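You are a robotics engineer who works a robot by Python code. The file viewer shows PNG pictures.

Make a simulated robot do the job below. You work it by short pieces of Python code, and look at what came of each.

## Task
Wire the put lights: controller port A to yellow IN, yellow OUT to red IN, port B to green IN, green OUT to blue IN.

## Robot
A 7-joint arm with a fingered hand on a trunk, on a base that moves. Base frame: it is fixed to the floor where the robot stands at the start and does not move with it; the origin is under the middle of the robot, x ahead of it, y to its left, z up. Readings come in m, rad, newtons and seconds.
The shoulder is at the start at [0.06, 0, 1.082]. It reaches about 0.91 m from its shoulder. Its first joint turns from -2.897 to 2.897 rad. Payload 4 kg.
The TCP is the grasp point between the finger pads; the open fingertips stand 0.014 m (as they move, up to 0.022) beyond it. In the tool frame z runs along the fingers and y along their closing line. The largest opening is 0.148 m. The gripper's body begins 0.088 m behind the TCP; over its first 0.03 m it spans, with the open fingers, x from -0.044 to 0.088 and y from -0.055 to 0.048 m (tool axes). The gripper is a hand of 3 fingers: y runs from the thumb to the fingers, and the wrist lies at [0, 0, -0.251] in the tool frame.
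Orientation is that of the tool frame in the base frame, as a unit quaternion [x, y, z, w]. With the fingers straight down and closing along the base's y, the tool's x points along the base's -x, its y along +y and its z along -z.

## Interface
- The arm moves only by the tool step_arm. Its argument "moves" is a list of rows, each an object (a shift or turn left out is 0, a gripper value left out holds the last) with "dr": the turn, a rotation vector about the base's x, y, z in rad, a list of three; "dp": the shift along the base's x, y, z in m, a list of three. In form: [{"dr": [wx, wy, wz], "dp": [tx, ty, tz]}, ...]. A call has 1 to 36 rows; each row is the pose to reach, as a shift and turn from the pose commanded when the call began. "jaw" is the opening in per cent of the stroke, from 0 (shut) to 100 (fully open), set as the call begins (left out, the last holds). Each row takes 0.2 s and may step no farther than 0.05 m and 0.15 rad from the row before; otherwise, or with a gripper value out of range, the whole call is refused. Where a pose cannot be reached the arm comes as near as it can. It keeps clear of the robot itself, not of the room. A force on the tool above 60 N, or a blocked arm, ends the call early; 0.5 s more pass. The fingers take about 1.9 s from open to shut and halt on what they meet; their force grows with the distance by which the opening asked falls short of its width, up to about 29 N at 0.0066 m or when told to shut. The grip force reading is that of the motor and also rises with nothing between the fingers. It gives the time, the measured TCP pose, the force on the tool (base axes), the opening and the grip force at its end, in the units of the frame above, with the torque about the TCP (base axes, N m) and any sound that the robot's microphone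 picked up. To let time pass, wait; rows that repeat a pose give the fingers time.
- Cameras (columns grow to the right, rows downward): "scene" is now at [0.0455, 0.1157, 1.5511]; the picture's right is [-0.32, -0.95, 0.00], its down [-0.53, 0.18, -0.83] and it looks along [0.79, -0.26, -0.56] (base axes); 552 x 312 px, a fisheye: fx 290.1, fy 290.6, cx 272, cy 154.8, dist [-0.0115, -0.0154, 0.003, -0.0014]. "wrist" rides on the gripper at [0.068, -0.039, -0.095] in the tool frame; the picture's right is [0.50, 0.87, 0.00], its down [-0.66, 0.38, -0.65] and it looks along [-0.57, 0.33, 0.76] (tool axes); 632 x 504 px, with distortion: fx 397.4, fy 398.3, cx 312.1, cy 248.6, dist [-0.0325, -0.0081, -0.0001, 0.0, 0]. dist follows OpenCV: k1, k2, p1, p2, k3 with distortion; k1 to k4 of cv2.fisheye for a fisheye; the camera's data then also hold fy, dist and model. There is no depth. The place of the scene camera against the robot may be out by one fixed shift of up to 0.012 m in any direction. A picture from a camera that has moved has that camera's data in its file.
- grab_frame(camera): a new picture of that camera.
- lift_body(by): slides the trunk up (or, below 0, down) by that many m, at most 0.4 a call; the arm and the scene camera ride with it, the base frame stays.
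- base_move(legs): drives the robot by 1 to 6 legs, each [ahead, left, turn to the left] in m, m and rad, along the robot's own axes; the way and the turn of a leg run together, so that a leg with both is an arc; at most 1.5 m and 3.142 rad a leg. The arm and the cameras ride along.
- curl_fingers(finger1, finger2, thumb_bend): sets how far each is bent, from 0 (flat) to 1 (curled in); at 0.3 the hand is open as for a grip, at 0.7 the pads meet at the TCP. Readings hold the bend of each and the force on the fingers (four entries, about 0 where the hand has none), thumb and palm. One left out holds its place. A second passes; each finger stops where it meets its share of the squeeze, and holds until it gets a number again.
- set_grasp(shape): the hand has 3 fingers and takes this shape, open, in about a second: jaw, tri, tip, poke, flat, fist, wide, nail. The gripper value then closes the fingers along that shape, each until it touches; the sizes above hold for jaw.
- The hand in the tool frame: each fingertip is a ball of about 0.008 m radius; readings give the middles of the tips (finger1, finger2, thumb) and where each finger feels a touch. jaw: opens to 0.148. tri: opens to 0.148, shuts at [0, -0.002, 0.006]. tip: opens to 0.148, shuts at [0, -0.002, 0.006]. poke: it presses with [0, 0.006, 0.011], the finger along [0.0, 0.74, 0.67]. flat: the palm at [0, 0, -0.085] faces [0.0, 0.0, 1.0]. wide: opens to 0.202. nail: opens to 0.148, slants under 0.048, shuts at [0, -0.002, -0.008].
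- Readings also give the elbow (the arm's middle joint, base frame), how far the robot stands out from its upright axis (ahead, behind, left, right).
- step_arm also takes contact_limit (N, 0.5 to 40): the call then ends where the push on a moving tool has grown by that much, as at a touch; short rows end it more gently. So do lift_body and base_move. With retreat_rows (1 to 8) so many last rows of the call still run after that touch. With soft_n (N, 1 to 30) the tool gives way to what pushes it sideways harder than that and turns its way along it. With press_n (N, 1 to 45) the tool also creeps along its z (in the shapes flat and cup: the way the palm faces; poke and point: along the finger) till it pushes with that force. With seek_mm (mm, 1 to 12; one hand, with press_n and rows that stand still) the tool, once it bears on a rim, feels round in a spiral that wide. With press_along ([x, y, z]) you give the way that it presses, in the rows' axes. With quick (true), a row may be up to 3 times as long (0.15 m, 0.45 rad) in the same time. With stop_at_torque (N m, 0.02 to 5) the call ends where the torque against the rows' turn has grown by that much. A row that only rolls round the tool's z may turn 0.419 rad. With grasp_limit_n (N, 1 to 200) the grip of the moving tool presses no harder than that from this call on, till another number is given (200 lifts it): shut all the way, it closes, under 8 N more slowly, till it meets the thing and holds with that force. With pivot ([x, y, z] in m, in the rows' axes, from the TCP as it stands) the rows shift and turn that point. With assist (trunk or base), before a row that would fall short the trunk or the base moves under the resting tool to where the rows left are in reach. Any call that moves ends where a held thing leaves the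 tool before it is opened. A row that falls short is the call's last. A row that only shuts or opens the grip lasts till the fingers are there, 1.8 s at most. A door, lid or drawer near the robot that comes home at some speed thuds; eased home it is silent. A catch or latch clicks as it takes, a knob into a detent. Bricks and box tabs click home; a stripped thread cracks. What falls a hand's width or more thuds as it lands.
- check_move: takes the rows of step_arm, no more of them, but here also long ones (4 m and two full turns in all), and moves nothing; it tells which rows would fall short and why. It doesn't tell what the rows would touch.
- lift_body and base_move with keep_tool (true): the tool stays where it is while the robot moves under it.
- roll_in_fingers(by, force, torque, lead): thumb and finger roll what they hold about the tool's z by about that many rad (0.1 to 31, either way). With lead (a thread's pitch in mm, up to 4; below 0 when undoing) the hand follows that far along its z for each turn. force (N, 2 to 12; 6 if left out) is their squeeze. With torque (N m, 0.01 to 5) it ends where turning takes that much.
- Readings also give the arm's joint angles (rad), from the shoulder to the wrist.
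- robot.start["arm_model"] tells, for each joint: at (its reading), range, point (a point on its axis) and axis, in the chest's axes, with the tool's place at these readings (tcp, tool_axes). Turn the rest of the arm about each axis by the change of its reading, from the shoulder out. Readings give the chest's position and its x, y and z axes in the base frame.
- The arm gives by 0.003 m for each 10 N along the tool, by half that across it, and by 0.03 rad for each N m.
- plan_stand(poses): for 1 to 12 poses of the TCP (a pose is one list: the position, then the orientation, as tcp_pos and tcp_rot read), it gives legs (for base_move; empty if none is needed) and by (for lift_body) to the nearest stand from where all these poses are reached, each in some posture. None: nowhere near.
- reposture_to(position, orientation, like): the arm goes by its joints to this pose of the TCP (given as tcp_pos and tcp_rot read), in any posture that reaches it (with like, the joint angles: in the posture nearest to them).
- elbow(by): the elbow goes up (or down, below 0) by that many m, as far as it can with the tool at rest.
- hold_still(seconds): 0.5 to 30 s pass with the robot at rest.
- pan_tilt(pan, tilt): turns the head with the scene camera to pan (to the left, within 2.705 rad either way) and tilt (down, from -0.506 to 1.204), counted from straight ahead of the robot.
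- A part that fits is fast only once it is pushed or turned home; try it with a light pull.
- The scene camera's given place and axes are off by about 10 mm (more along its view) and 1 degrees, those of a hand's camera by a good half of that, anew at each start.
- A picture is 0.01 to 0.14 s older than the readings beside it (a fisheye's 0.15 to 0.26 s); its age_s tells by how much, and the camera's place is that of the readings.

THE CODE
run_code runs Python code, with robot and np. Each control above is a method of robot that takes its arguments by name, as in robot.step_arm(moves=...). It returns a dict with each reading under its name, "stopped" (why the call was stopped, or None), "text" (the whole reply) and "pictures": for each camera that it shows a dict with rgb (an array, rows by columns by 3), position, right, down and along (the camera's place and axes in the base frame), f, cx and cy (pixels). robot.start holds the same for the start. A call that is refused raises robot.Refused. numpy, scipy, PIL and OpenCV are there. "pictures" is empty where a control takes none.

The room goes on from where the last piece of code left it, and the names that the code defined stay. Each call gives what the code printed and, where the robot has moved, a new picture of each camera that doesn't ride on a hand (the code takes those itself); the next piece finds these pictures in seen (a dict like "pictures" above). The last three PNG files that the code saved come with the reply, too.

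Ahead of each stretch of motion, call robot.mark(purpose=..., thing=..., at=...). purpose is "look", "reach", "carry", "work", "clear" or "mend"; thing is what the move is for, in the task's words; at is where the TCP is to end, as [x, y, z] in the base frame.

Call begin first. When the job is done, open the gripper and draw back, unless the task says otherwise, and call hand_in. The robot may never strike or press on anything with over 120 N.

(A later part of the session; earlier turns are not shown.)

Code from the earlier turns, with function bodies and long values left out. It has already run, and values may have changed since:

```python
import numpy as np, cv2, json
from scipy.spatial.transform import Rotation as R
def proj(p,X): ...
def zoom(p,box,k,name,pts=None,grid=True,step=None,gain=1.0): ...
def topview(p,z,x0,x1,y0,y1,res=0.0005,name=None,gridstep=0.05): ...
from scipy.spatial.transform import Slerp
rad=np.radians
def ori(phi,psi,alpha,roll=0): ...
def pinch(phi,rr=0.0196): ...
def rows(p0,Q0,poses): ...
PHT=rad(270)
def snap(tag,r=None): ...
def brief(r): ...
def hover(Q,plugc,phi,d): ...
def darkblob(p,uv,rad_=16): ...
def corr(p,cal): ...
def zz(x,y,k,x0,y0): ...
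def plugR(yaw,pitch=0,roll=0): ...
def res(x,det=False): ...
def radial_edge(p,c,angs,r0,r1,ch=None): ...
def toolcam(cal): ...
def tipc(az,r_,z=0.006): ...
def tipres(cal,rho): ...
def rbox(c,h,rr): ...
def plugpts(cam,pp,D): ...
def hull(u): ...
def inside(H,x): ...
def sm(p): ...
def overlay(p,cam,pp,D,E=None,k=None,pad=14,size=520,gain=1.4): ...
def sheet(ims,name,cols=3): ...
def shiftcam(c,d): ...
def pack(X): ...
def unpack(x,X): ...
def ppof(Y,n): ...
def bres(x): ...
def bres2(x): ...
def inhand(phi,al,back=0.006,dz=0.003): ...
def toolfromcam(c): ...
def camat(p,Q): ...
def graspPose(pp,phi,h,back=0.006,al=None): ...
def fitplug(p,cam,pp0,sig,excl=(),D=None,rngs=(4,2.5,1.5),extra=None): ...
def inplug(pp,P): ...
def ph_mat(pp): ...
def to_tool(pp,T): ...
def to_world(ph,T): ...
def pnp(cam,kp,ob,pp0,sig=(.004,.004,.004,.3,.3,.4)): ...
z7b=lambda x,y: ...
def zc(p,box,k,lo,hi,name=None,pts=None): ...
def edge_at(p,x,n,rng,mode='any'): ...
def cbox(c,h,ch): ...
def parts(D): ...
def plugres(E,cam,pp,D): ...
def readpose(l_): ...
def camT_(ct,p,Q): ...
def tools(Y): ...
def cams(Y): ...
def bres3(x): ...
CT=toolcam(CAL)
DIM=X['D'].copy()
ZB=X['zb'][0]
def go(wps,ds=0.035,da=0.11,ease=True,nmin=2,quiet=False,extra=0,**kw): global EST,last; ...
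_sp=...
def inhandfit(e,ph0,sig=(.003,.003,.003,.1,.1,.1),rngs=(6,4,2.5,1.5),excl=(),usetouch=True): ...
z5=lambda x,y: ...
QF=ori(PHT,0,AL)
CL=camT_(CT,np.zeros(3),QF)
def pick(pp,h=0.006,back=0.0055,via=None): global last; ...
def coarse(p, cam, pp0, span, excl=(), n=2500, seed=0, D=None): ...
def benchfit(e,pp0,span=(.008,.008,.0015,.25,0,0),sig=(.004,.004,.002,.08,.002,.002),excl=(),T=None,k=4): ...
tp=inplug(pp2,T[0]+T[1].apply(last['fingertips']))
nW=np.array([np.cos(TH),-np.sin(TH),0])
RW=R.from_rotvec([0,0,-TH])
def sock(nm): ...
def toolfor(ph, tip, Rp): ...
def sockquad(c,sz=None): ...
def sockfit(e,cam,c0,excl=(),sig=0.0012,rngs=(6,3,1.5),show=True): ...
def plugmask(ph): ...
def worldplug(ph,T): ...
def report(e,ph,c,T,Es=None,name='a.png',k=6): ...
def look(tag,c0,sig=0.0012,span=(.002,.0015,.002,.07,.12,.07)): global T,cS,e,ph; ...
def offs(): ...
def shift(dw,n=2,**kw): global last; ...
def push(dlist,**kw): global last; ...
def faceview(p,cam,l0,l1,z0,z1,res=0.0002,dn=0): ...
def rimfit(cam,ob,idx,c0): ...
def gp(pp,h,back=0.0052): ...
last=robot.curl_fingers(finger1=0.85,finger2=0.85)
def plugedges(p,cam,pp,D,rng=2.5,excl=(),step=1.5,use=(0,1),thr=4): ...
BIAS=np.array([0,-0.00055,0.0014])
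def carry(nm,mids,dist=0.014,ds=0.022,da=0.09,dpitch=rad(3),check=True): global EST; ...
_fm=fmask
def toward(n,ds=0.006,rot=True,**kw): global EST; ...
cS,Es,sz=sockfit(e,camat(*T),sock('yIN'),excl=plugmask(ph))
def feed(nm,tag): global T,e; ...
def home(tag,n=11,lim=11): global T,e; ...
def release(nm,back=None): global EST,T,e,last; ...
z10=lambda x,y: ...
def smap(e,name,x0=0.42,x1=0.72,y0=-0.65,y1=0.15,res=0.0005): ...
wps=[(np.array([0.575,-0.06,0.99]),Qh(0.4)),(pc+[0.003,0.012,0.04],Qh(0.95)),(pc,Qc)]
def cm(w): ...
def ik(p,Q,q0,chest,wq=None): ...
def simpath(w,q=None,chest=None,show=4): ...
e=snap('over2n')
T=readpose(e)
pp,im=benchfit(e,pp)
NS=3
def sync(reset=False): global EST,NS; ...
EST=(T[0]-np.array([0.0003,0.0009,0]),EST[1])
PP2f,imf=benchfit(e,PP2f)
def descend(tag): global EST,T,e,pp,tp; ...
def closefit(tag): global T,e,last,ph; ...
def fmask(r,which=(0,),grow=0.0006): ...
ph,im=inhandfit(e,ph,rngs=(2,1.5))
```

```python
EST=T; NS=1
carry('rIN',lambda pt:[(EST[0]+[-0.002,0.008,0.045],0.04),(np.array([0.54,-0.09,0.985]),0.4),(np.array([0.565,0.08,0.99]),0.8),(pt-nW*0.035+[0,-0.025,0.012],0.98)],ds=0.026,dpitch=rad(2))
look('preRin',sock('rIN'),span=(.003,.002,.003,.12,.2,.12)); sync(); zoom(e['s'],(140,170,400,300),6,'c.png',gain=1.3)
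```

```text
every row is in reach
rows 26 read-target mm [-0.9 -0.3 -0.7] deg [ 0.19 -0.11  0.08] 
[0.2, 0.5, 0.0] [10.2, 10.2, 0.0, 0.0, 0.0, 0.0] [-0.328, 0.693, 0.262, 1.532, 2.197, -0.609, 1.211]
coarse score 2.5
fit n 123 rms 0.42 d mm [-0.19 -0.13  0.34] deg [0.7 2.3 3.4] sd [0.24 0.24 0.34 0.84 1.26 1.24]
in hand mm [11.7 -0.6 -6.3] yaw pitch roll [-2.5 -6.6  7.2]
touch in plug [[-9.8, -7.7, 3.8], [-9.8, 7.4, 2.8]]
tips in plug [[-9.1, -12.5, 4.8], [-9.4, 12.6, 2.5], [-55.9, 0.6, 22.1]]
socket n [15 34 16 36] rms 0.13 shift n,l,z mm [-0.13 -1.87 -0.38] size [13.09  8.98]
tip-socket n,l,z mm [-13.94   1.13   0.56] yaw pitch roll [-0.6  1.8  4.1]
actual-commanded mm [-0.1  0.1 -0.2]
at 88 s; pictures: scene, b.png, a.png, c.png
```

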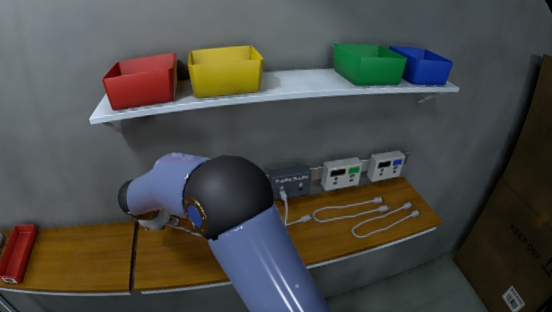

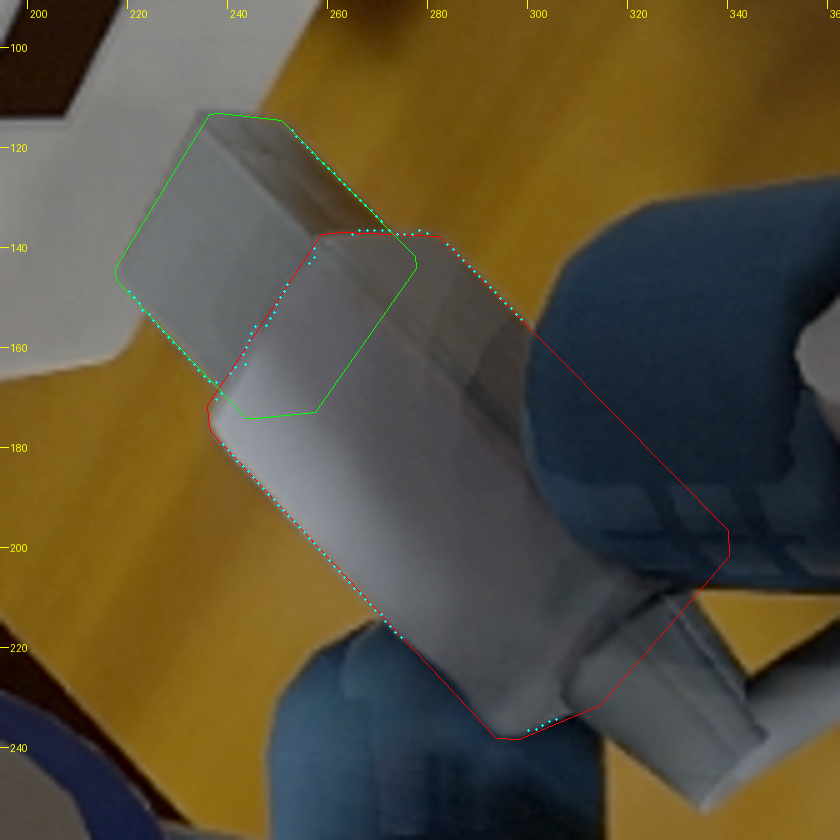

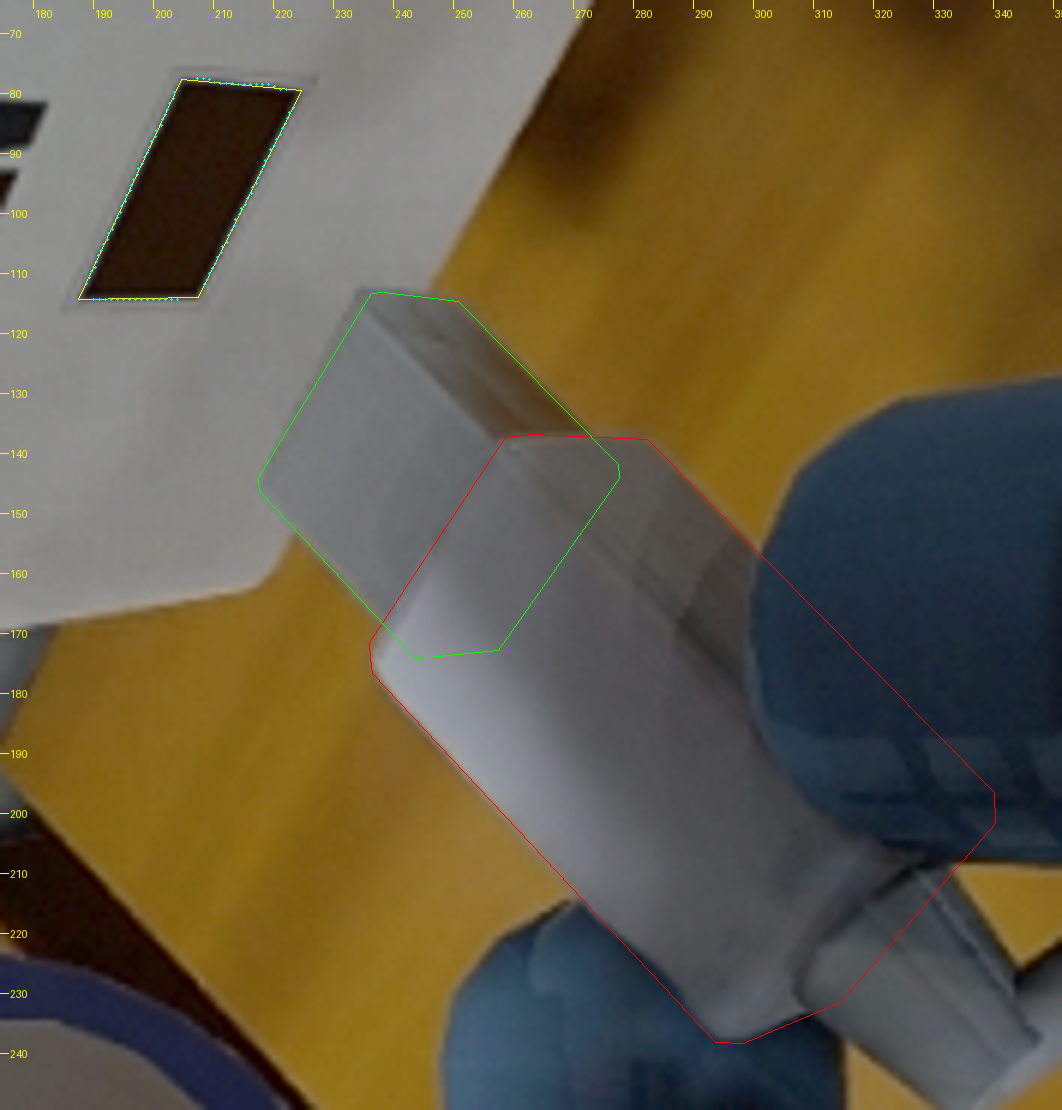

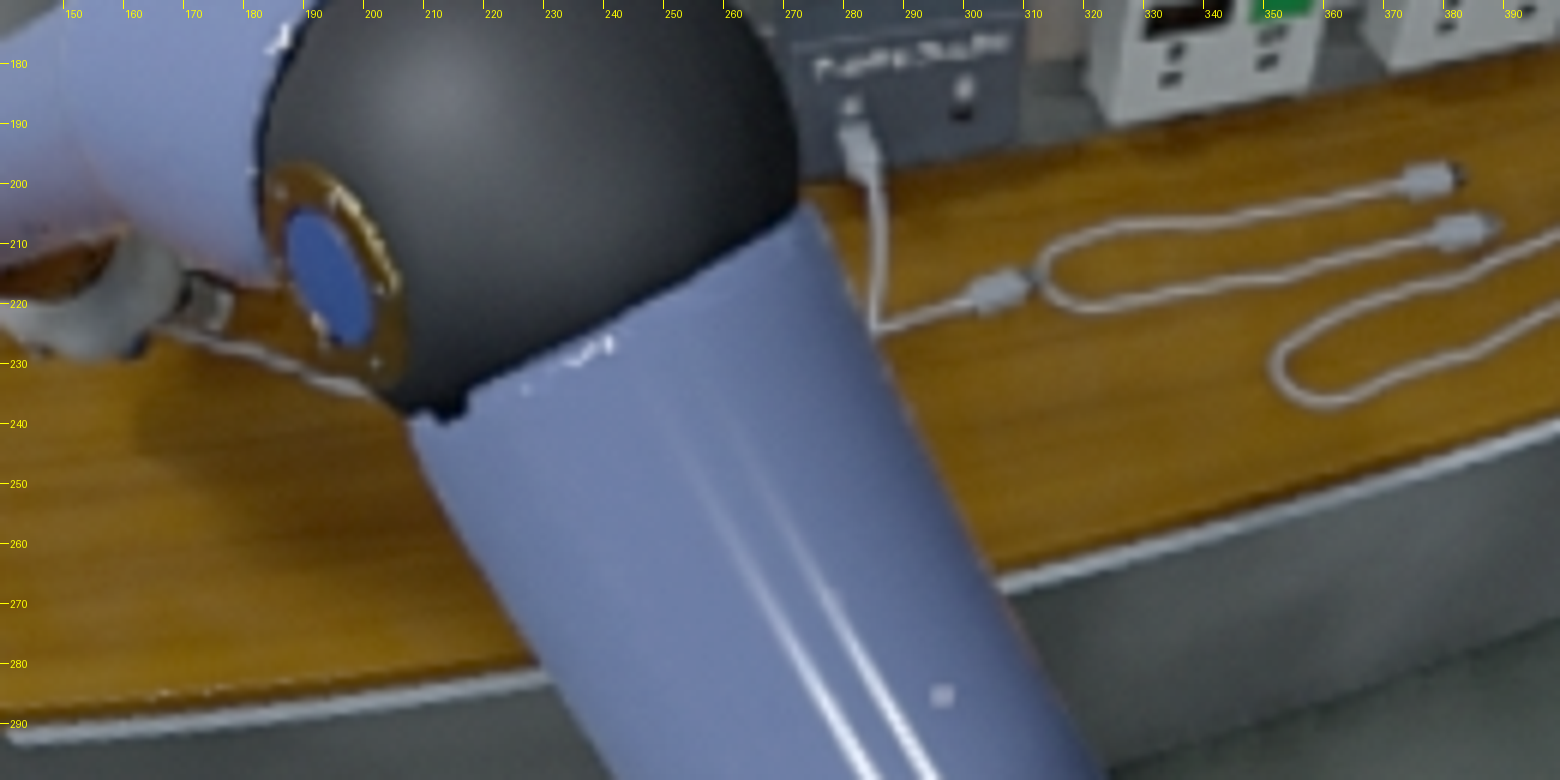

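```python
ph=(ph+np.r_[0.0116,-0.0005,-0.0063,rad(-2),rad(-6.5),rad(3.2)])/2; ph[4]=rad(-6.8)
def toward(n,ds=0.006,thr=3.0,**kw):
    pt,Qt=toolfor(ph,cS+RW.apply(BIAS+[n,0,0]),RW)
    if (Qt*T[1].inv()).magnitude()<rad(thr):
        Qt=EST[1]; pt=T[0]+RW.apply(BIAS+[n,0,0]-offs())
    else: Qt=Qt*T[1].inv()*EST[1]
    go([(pt,Qt)],ds=ds,da=0.04,quiet=True,**kw)
def relook(tag,nm):
    # the plug hardly moves in the fingers: tight prior round the last fit
    global e,ph,cS,T
    e=snap(tag); T=readpose(e)
    ph,im=inhandfit(e,ph,sig=(.0003,.0002,.0003,.006,.012,.008),rngs=(2,1.5)); im.save('b.png')
    cS,Es,sz=sockfit(e,camat(*T),cS,excl=plugmask(ph),sig=0.0009); report(e,ph,cS,T,Es)
toward(-0.005); relook('mouthRin','rIN')
```

```text
rows 2 read-target mm [-0.8  0.9  0.3] deg [ 0.25 -0.01  0.18] 
fit n 122 rms 0.42 d mm [ 0.12 -0.02 -0.01] deg [0.  0.7 0.1] sd [0.12 0.11 0.16 0.29 0.52 0.46]
in hand mm [11.8 -0.6 -6.3] yaw pitch roll [-2.2 -6.1  5.3]
touch in plug [[-10.3, -8.1, 3.4], [-9.4, 6.9, 2.8]]
tips in plug [[-9.3, -12.7, 4.3], [-9.4, 12.5, 2.8], [-56.2, 0.1, 21.6]]
socket n [11  7 14 35] rms 0.1 shift n,l,z mm [-0.27  0.57 -0.03] size [12.98  8.96]
tip-socket n,l,z mm [-4.91 -0.36  1.72] yaw pitch roll [-0.2  2.4  2.4]
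at 90 s; pictures: scene, b.png, a.png
```

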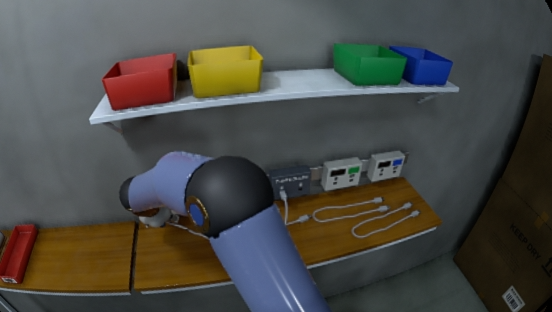

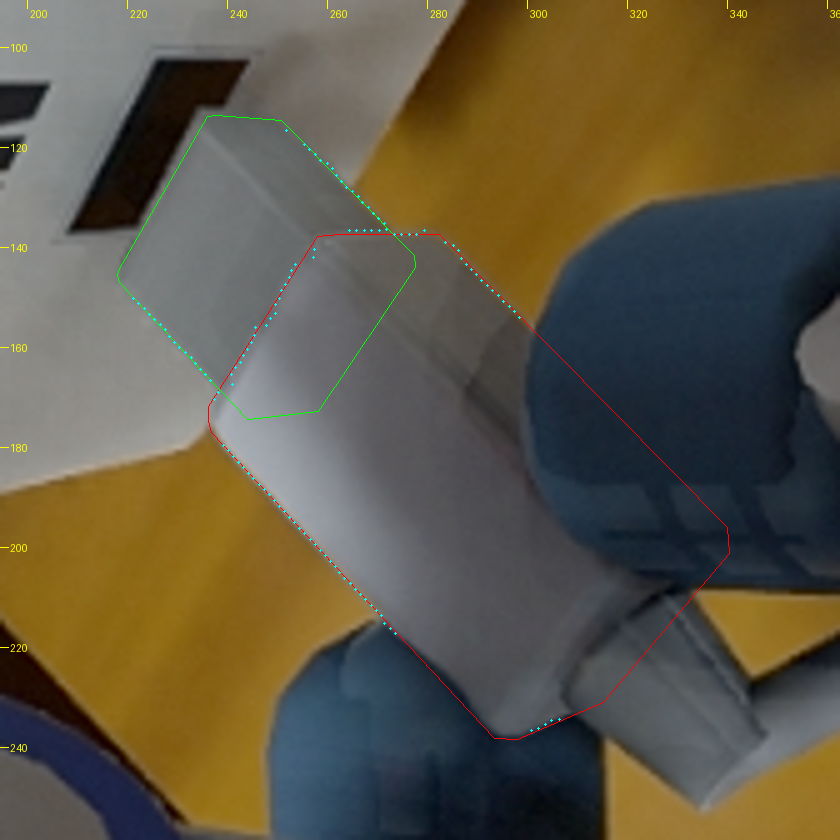

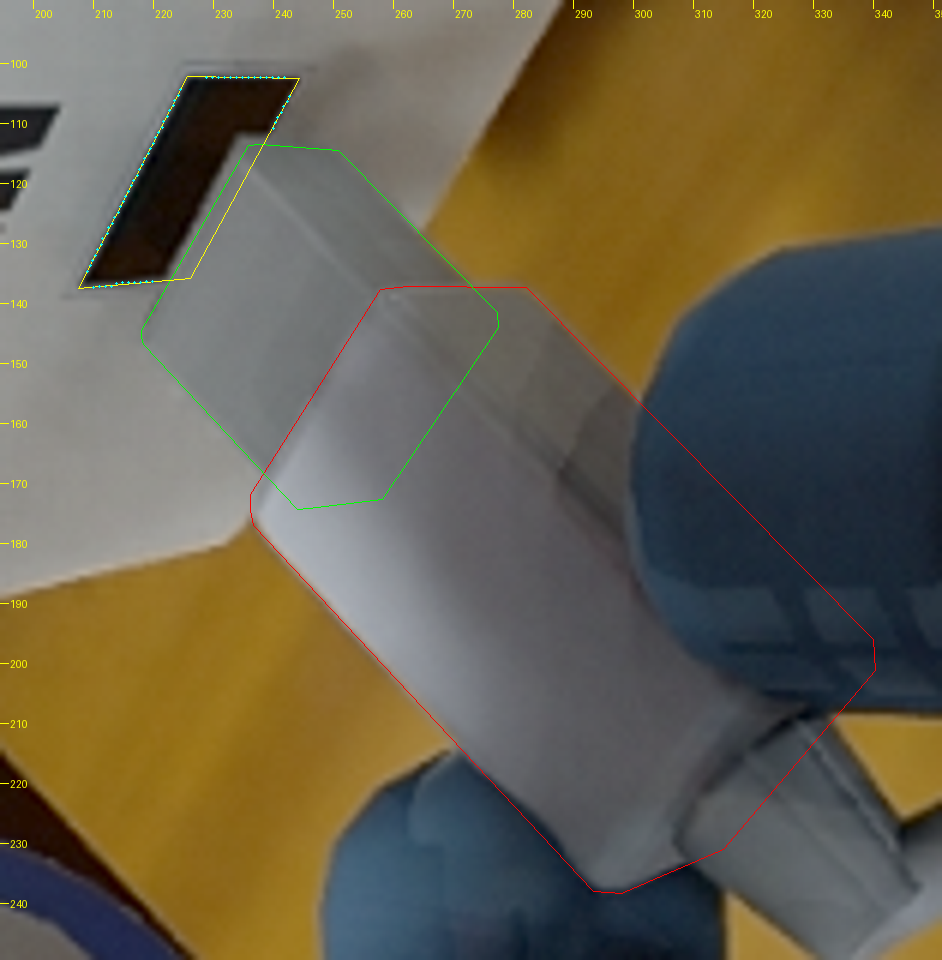

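```python
BIAS=np.array([0,-0.0007,0.0016])
feed('rIN','inRin1')
```

```text
correct [ 4.9097 -0.3355 -0.121 ]
F n,l,z [-3.2  0.1  0.3] tq [ 0.02 -0.01 -0.01] fing [11.1, 11.2] None {}
advance [ 6.2304 -0.6004  0.5159] gap was 2.909666486173623 offset [ 1.3264 -0.937   2.2575]
at 91 s; pictures: scene, a.png
```

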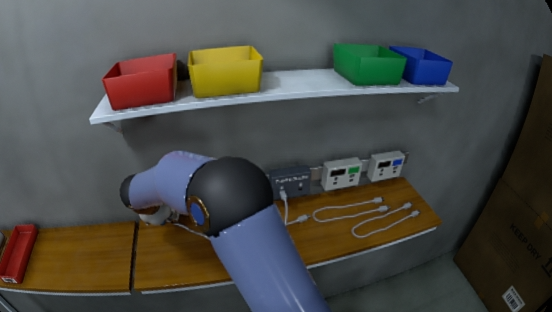

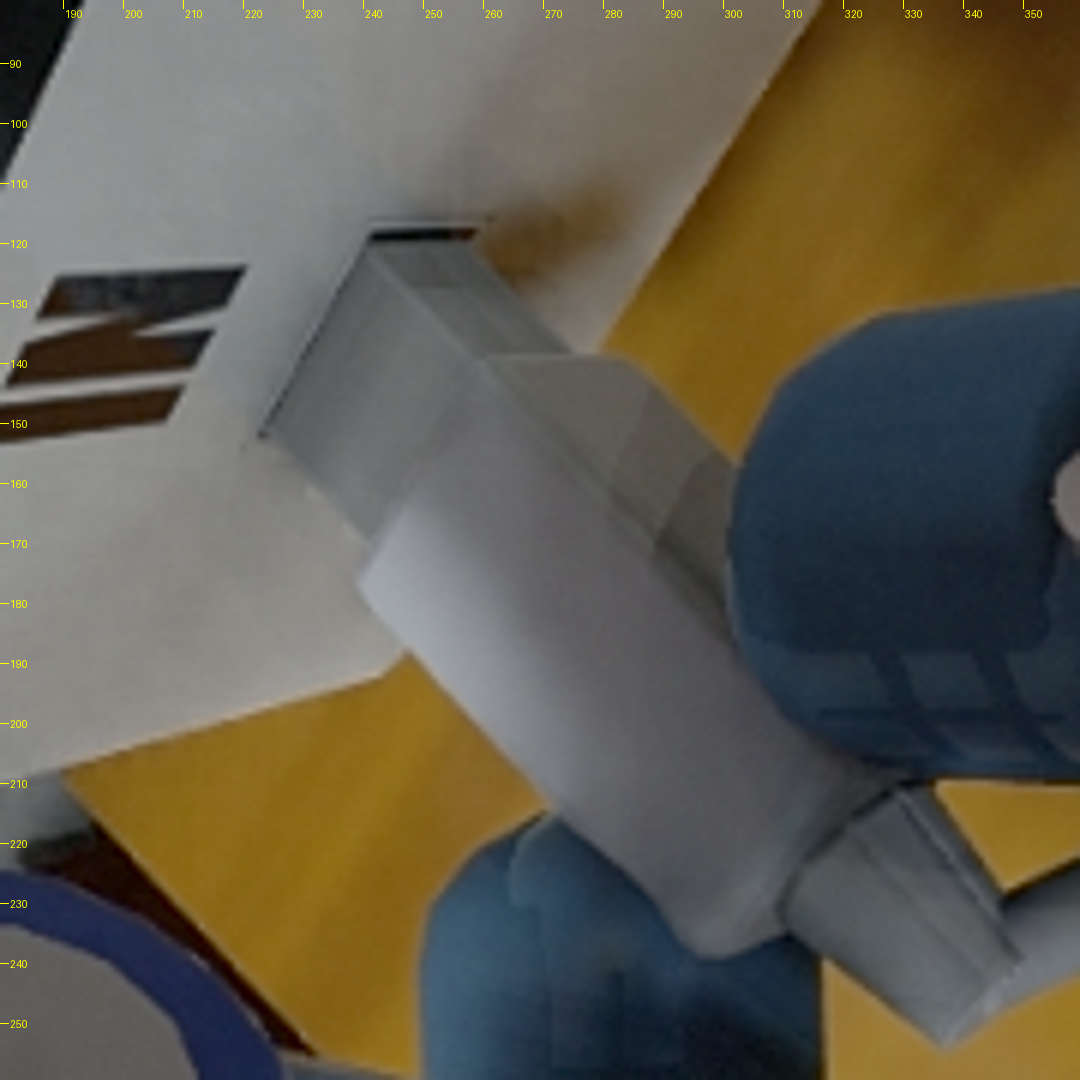

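```python
home('inRin2',n=11,lim=17)
```

```text
F n,l,z [-14.5  -0.7   0.5] tq [-0.01  0.1   0.01] fing [12.9, 11.9] None {'heard': 'snap'}
[0.6871 0.2368 0.9532] [12.9, 11.9, 0.0, 0.0, 0.1, 0.0]
at 94 s; pictures: scene, a.png
```

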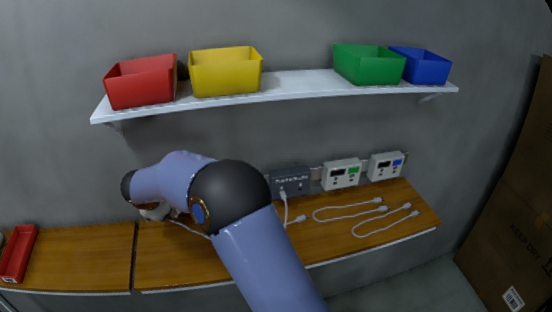

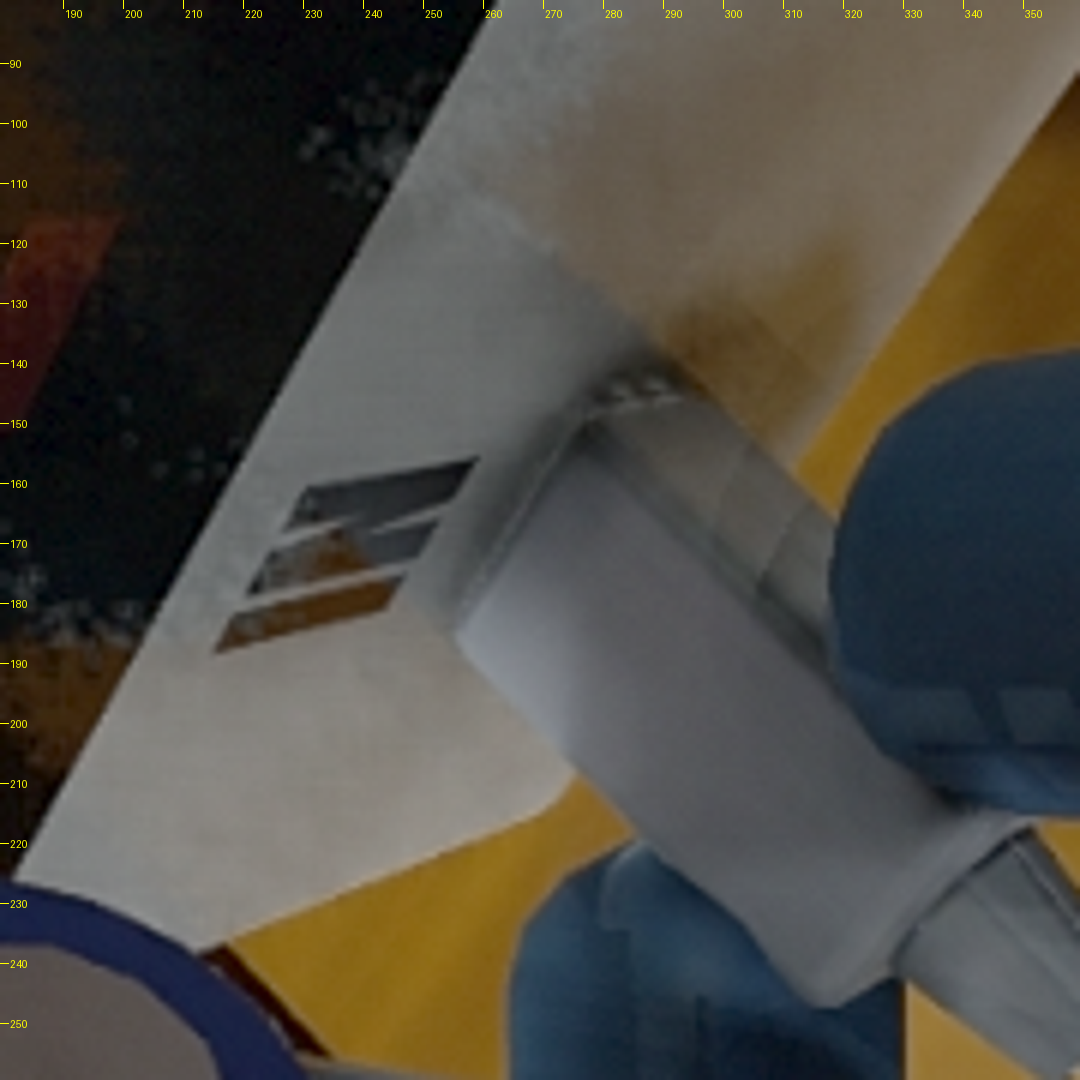

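```python
release('rIN')
smap(e,'b.png',0.50,0.70,-0.28,-0.05,0.0002); zoom(e['s'],(240,180,340,260),12,'c.png',gain=1.3)
```

```text
F n,l,z [-3.2  0.1 -1. ] tq [ 0.   -0.02 -0.02] fing [10.3, 10.0] None {}
[0.0, 0.1, 0.0, 0.0, 0.0, 0.1] [-0.5, 0.0, 0.7]
rows 5 read-target mm [ 0.8 -1.5  0.2] deg [0.05 0.01 0.  ]
at 97 s; pictures: scene, a.png, b.png, c.png
```

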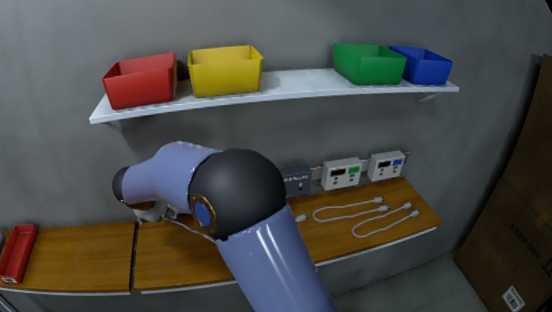

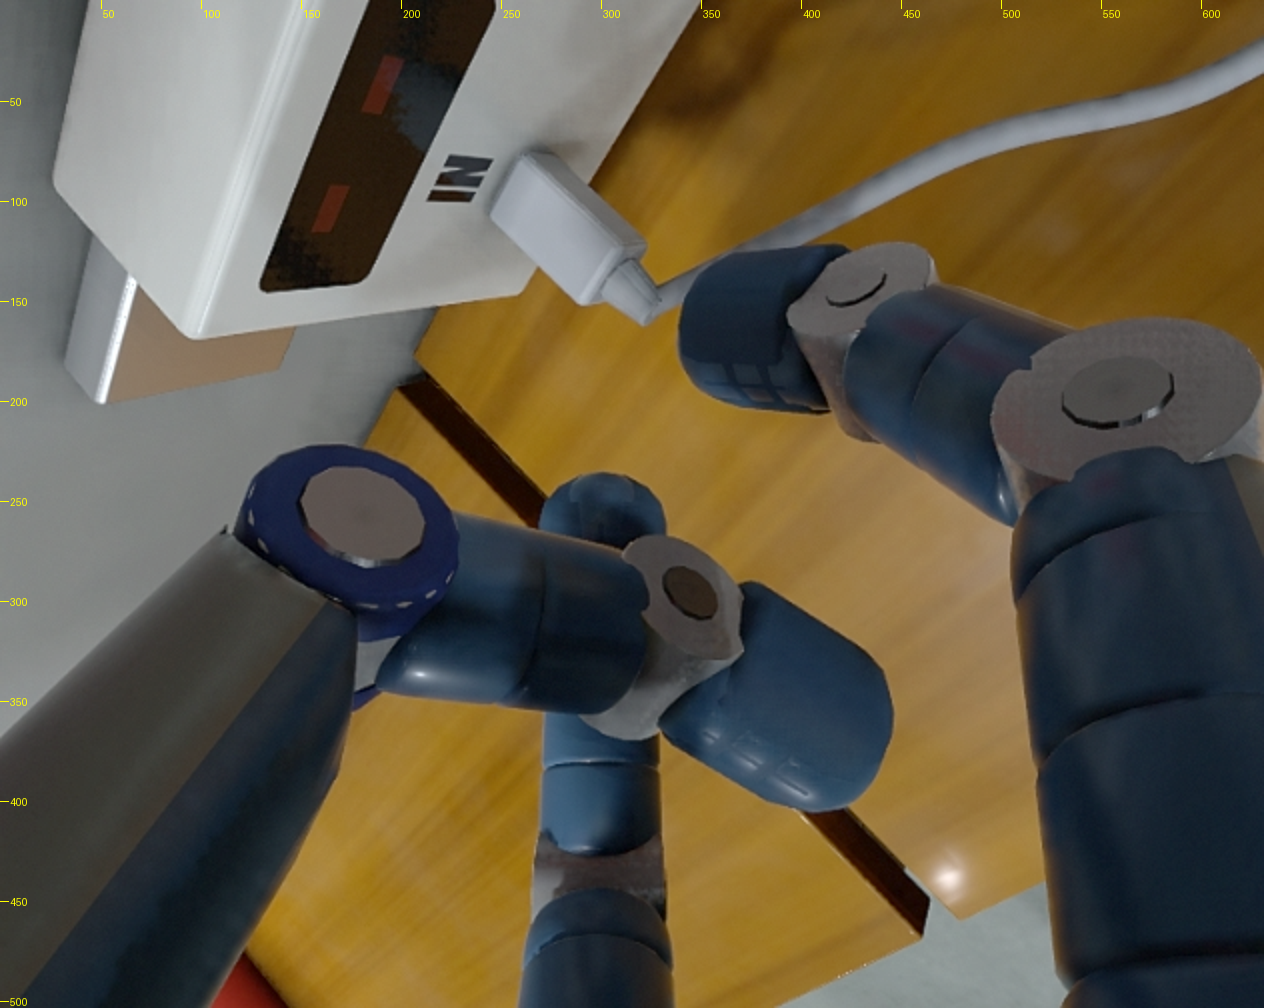

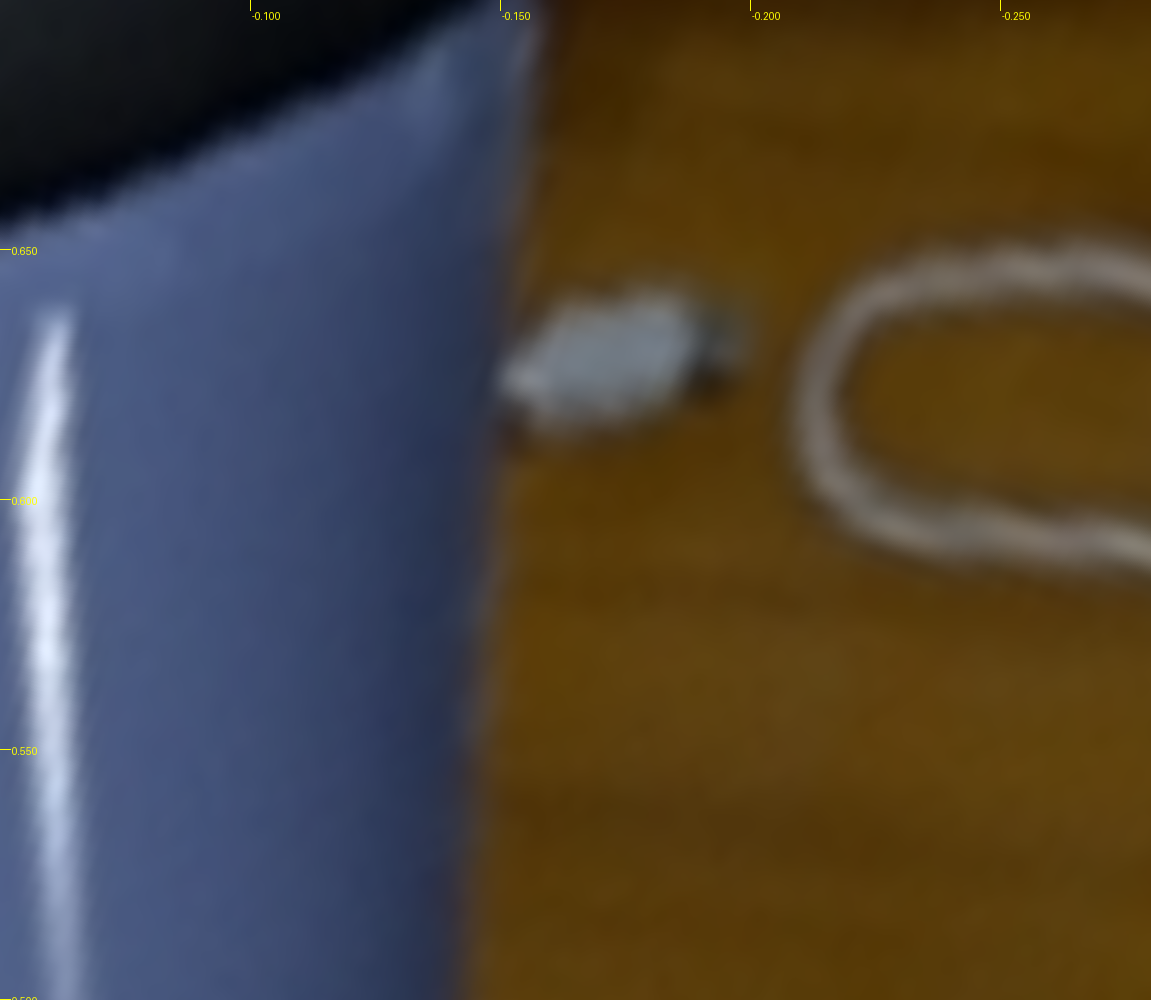

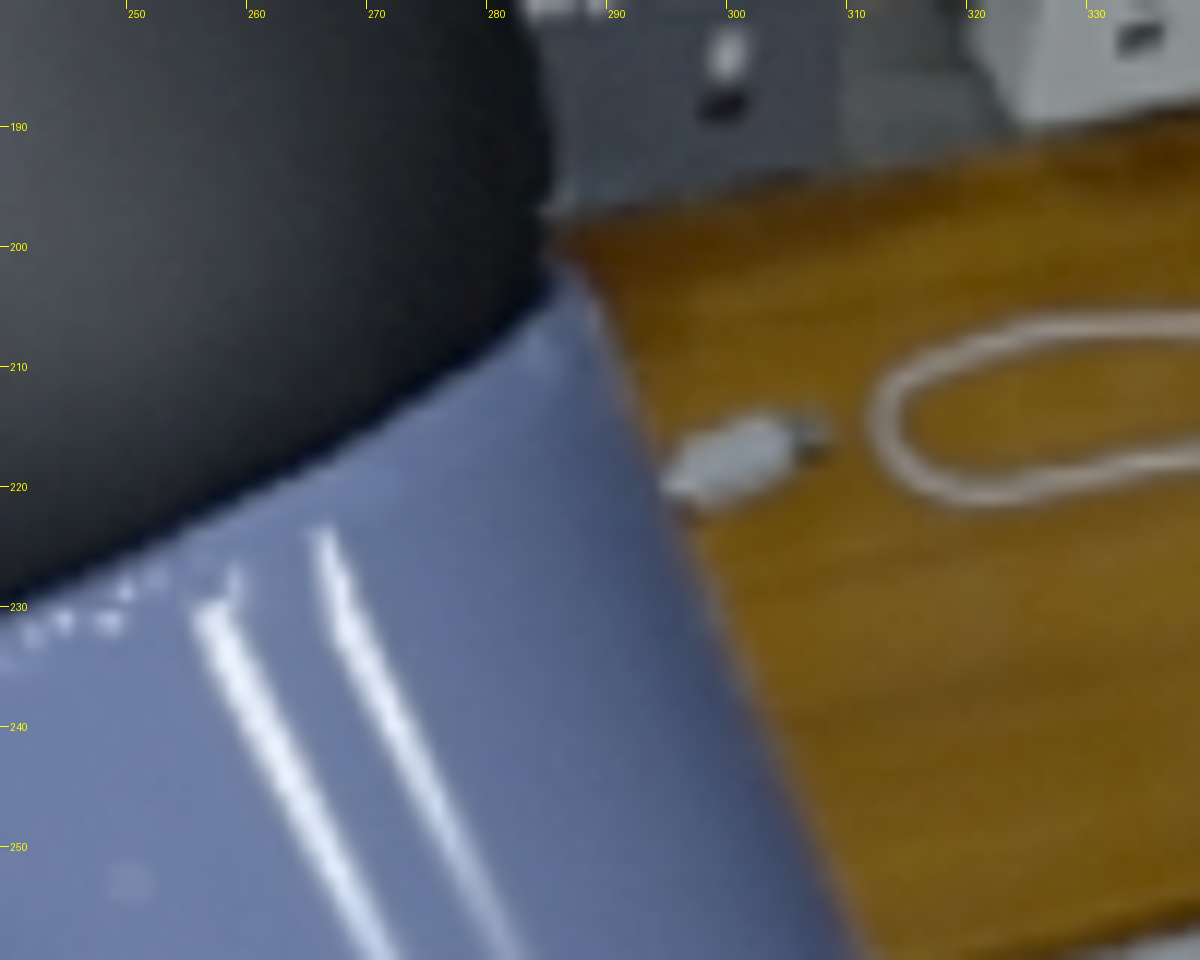

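```python
NS=2; EST=(T[0]-np.array([0.0004,-0.0007,0.0001]),T[1])
pp=np.array([0.6275,-0.172,ZB+DIM[2]/2,rad(-78),0,0])
Qp=ori(PHT,rad(4),rad(40),roll=rad(-20)); f2=tipc(150,0.0213); f1=tipc(30,0.0213)
print('right finger higher by',(Qp.apply(f1)-Qp.apply(f2))[2])
def at_f2(P,Q=None): Q=Q or Qp; return np.array(P,float)-Q.apply(f2)
ph_=at_f2([0.640,-0.168,ZB+0.05]); Qh=Slerp([0,1],R.concatenate([EST[1],Qp]))
wps=[(np.array([0.60,0.12,1.015]),Qh(0.25)),(np.array([0.585,-0.10,1.01]),Qh(0.8)),(ph_+[-0.025,-0.008,0.04],Qp),(ph_,Qp)]
cm(wps+[(at_f2([0.645,-0.16,ZB+0.01]),Qp),(at_f2([0.60,-0.165,ZB+0.01]),Qp)])
robot.mark(purpose='reach',thing='cable plug for yellow OUT',at=[float(v) for v in at_f2([0.645,-0.16,ZB+0.011])])
go(wps,ds=0.03,da=0.1,quiet=True); print(last['joint angles'],last['wrist_force'],last['finger forces'])
e=snap('over2f'); T=readpose(e); sync()
zoom(e['w'],(0,0,632,504),2,'b.png',step=50,gain=1.3); zoom(e['s'],(140,170,400,300),6,'c.png',gain=1.3)
pp,im=benchfit(e,pp); im.save('a.png')
```

```text
right finger higher by 0.012618040454128614
every row is in reach
rows 22 read-target mm [-0.6 -0.6  0.5] deg [-0.3   0.12 -0.18] 
[-0.063, 0.621, -0.445, 1.918, 2.231, 0.215, 0.569] [0.2, -0.1, -0.9] [0.1, 0.0, 0.0, 0.1, 0.0, 0.0]
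actual-commanded mm [-0.4 -0.1  0.5]
coarse score 3.47
fit n 78 rms 0.71 d mm [ 0.2   0.23 -1.74] deg [ 0.1  0.  -0. ] sd [0.73 3.95 1.03 0.4  0.12 0.12]
plug [ 0.6281 -0.1712  0.8627] [-79.7   0.   -0. ]
at 102 s; pictures: scene, b.png, c.png, a.png
```

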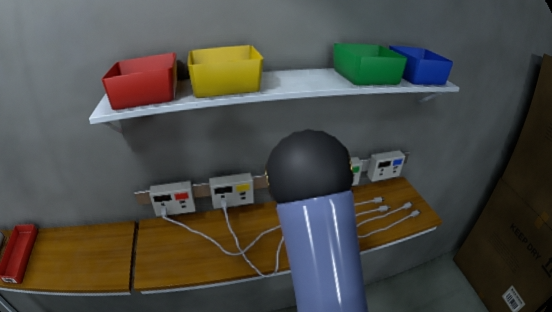

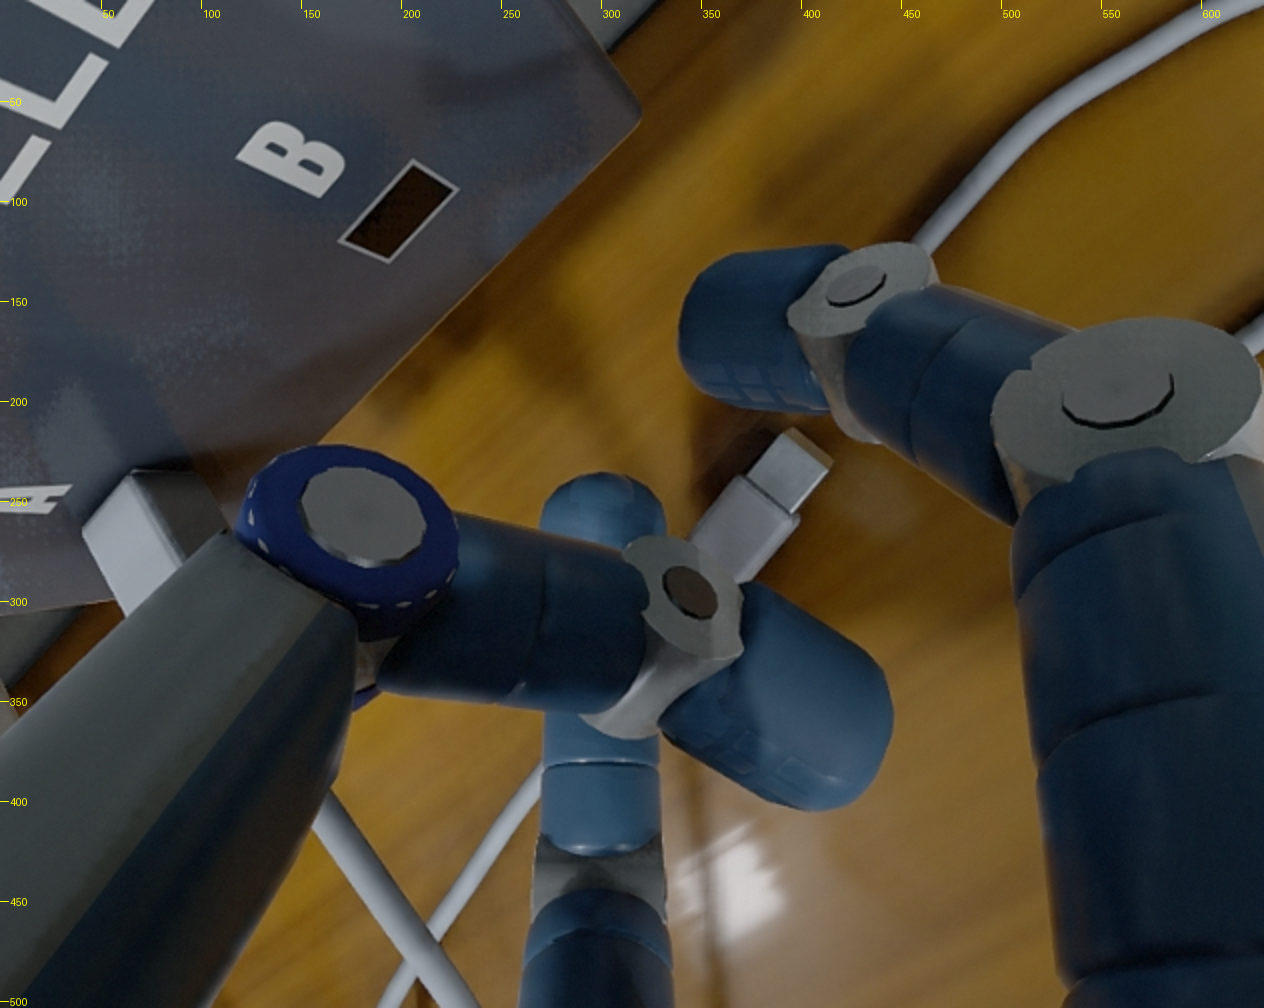

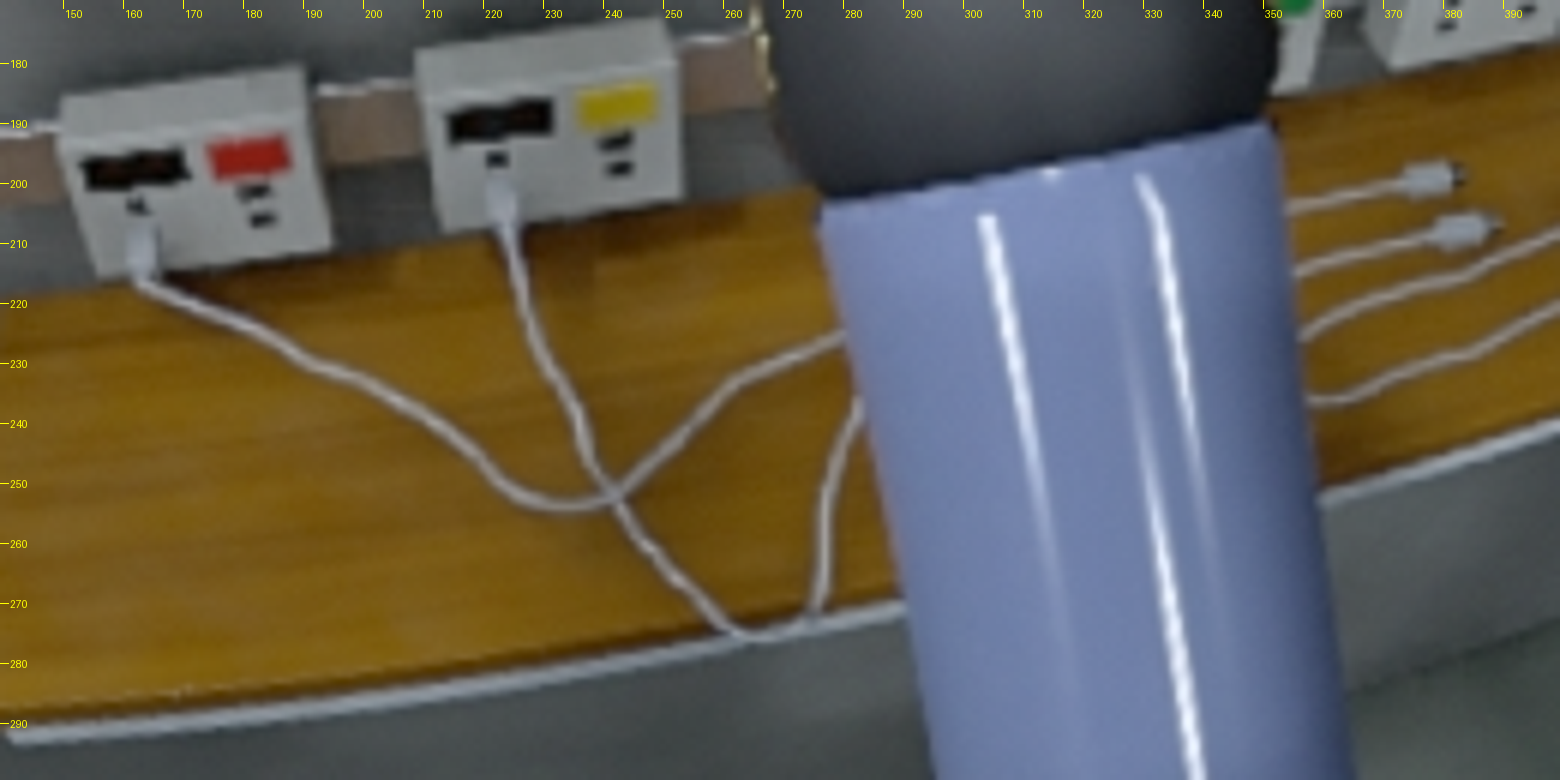

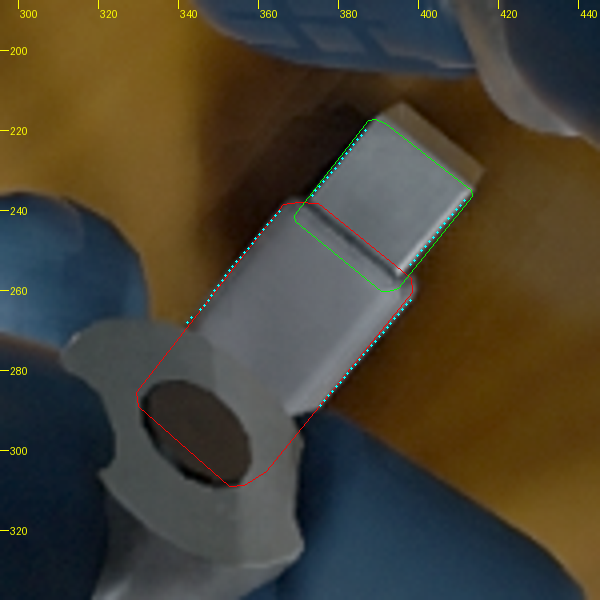

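```python
robot.mark(purpose='work',thing='cable plug for yellow OUT',at=[float(v) for v in at_f2([0.616,-0.165,ZB+0.0115])])
go([(at_f2([0.655,-0.165,ZB+0.030]),Qp),(at_f2([0.659,-0.164,ZB+0.0125]),Qp),(at_f2([0.650,-0.164,ZB+0.0115]),Qp),(at_f2([0.616,-0.165,ZB+0.0115]),Qp)],ds=0.006,ease=False,contact_limit=4,quiet=True)
print(last['wrist_force'],last['finger forces'],last.get('touch'))
e=snap('pushed2f'); T=readpose(e); zoom(e['w'],(0,0,632,504),2,'b.png',step=50,gain=1.3)
topview(dict(camat(*T),rgb=e['w']['rgb']),ZB+0.012,0.54,0.68,-0.24,-0.10,0.0002,name='a.png',gridstep=0.01);
```

```text
rows 15 read-target mm [ 0.8 -1.6  0. ] deg [-0.28 -0.03 -0.16] 
[0.5, 0.1, 0.7] [0.1, 0.3, 0.0, 0.1, 0.1, 0.0] None
at 106 s; pictures: scene, b.png, a.png
```

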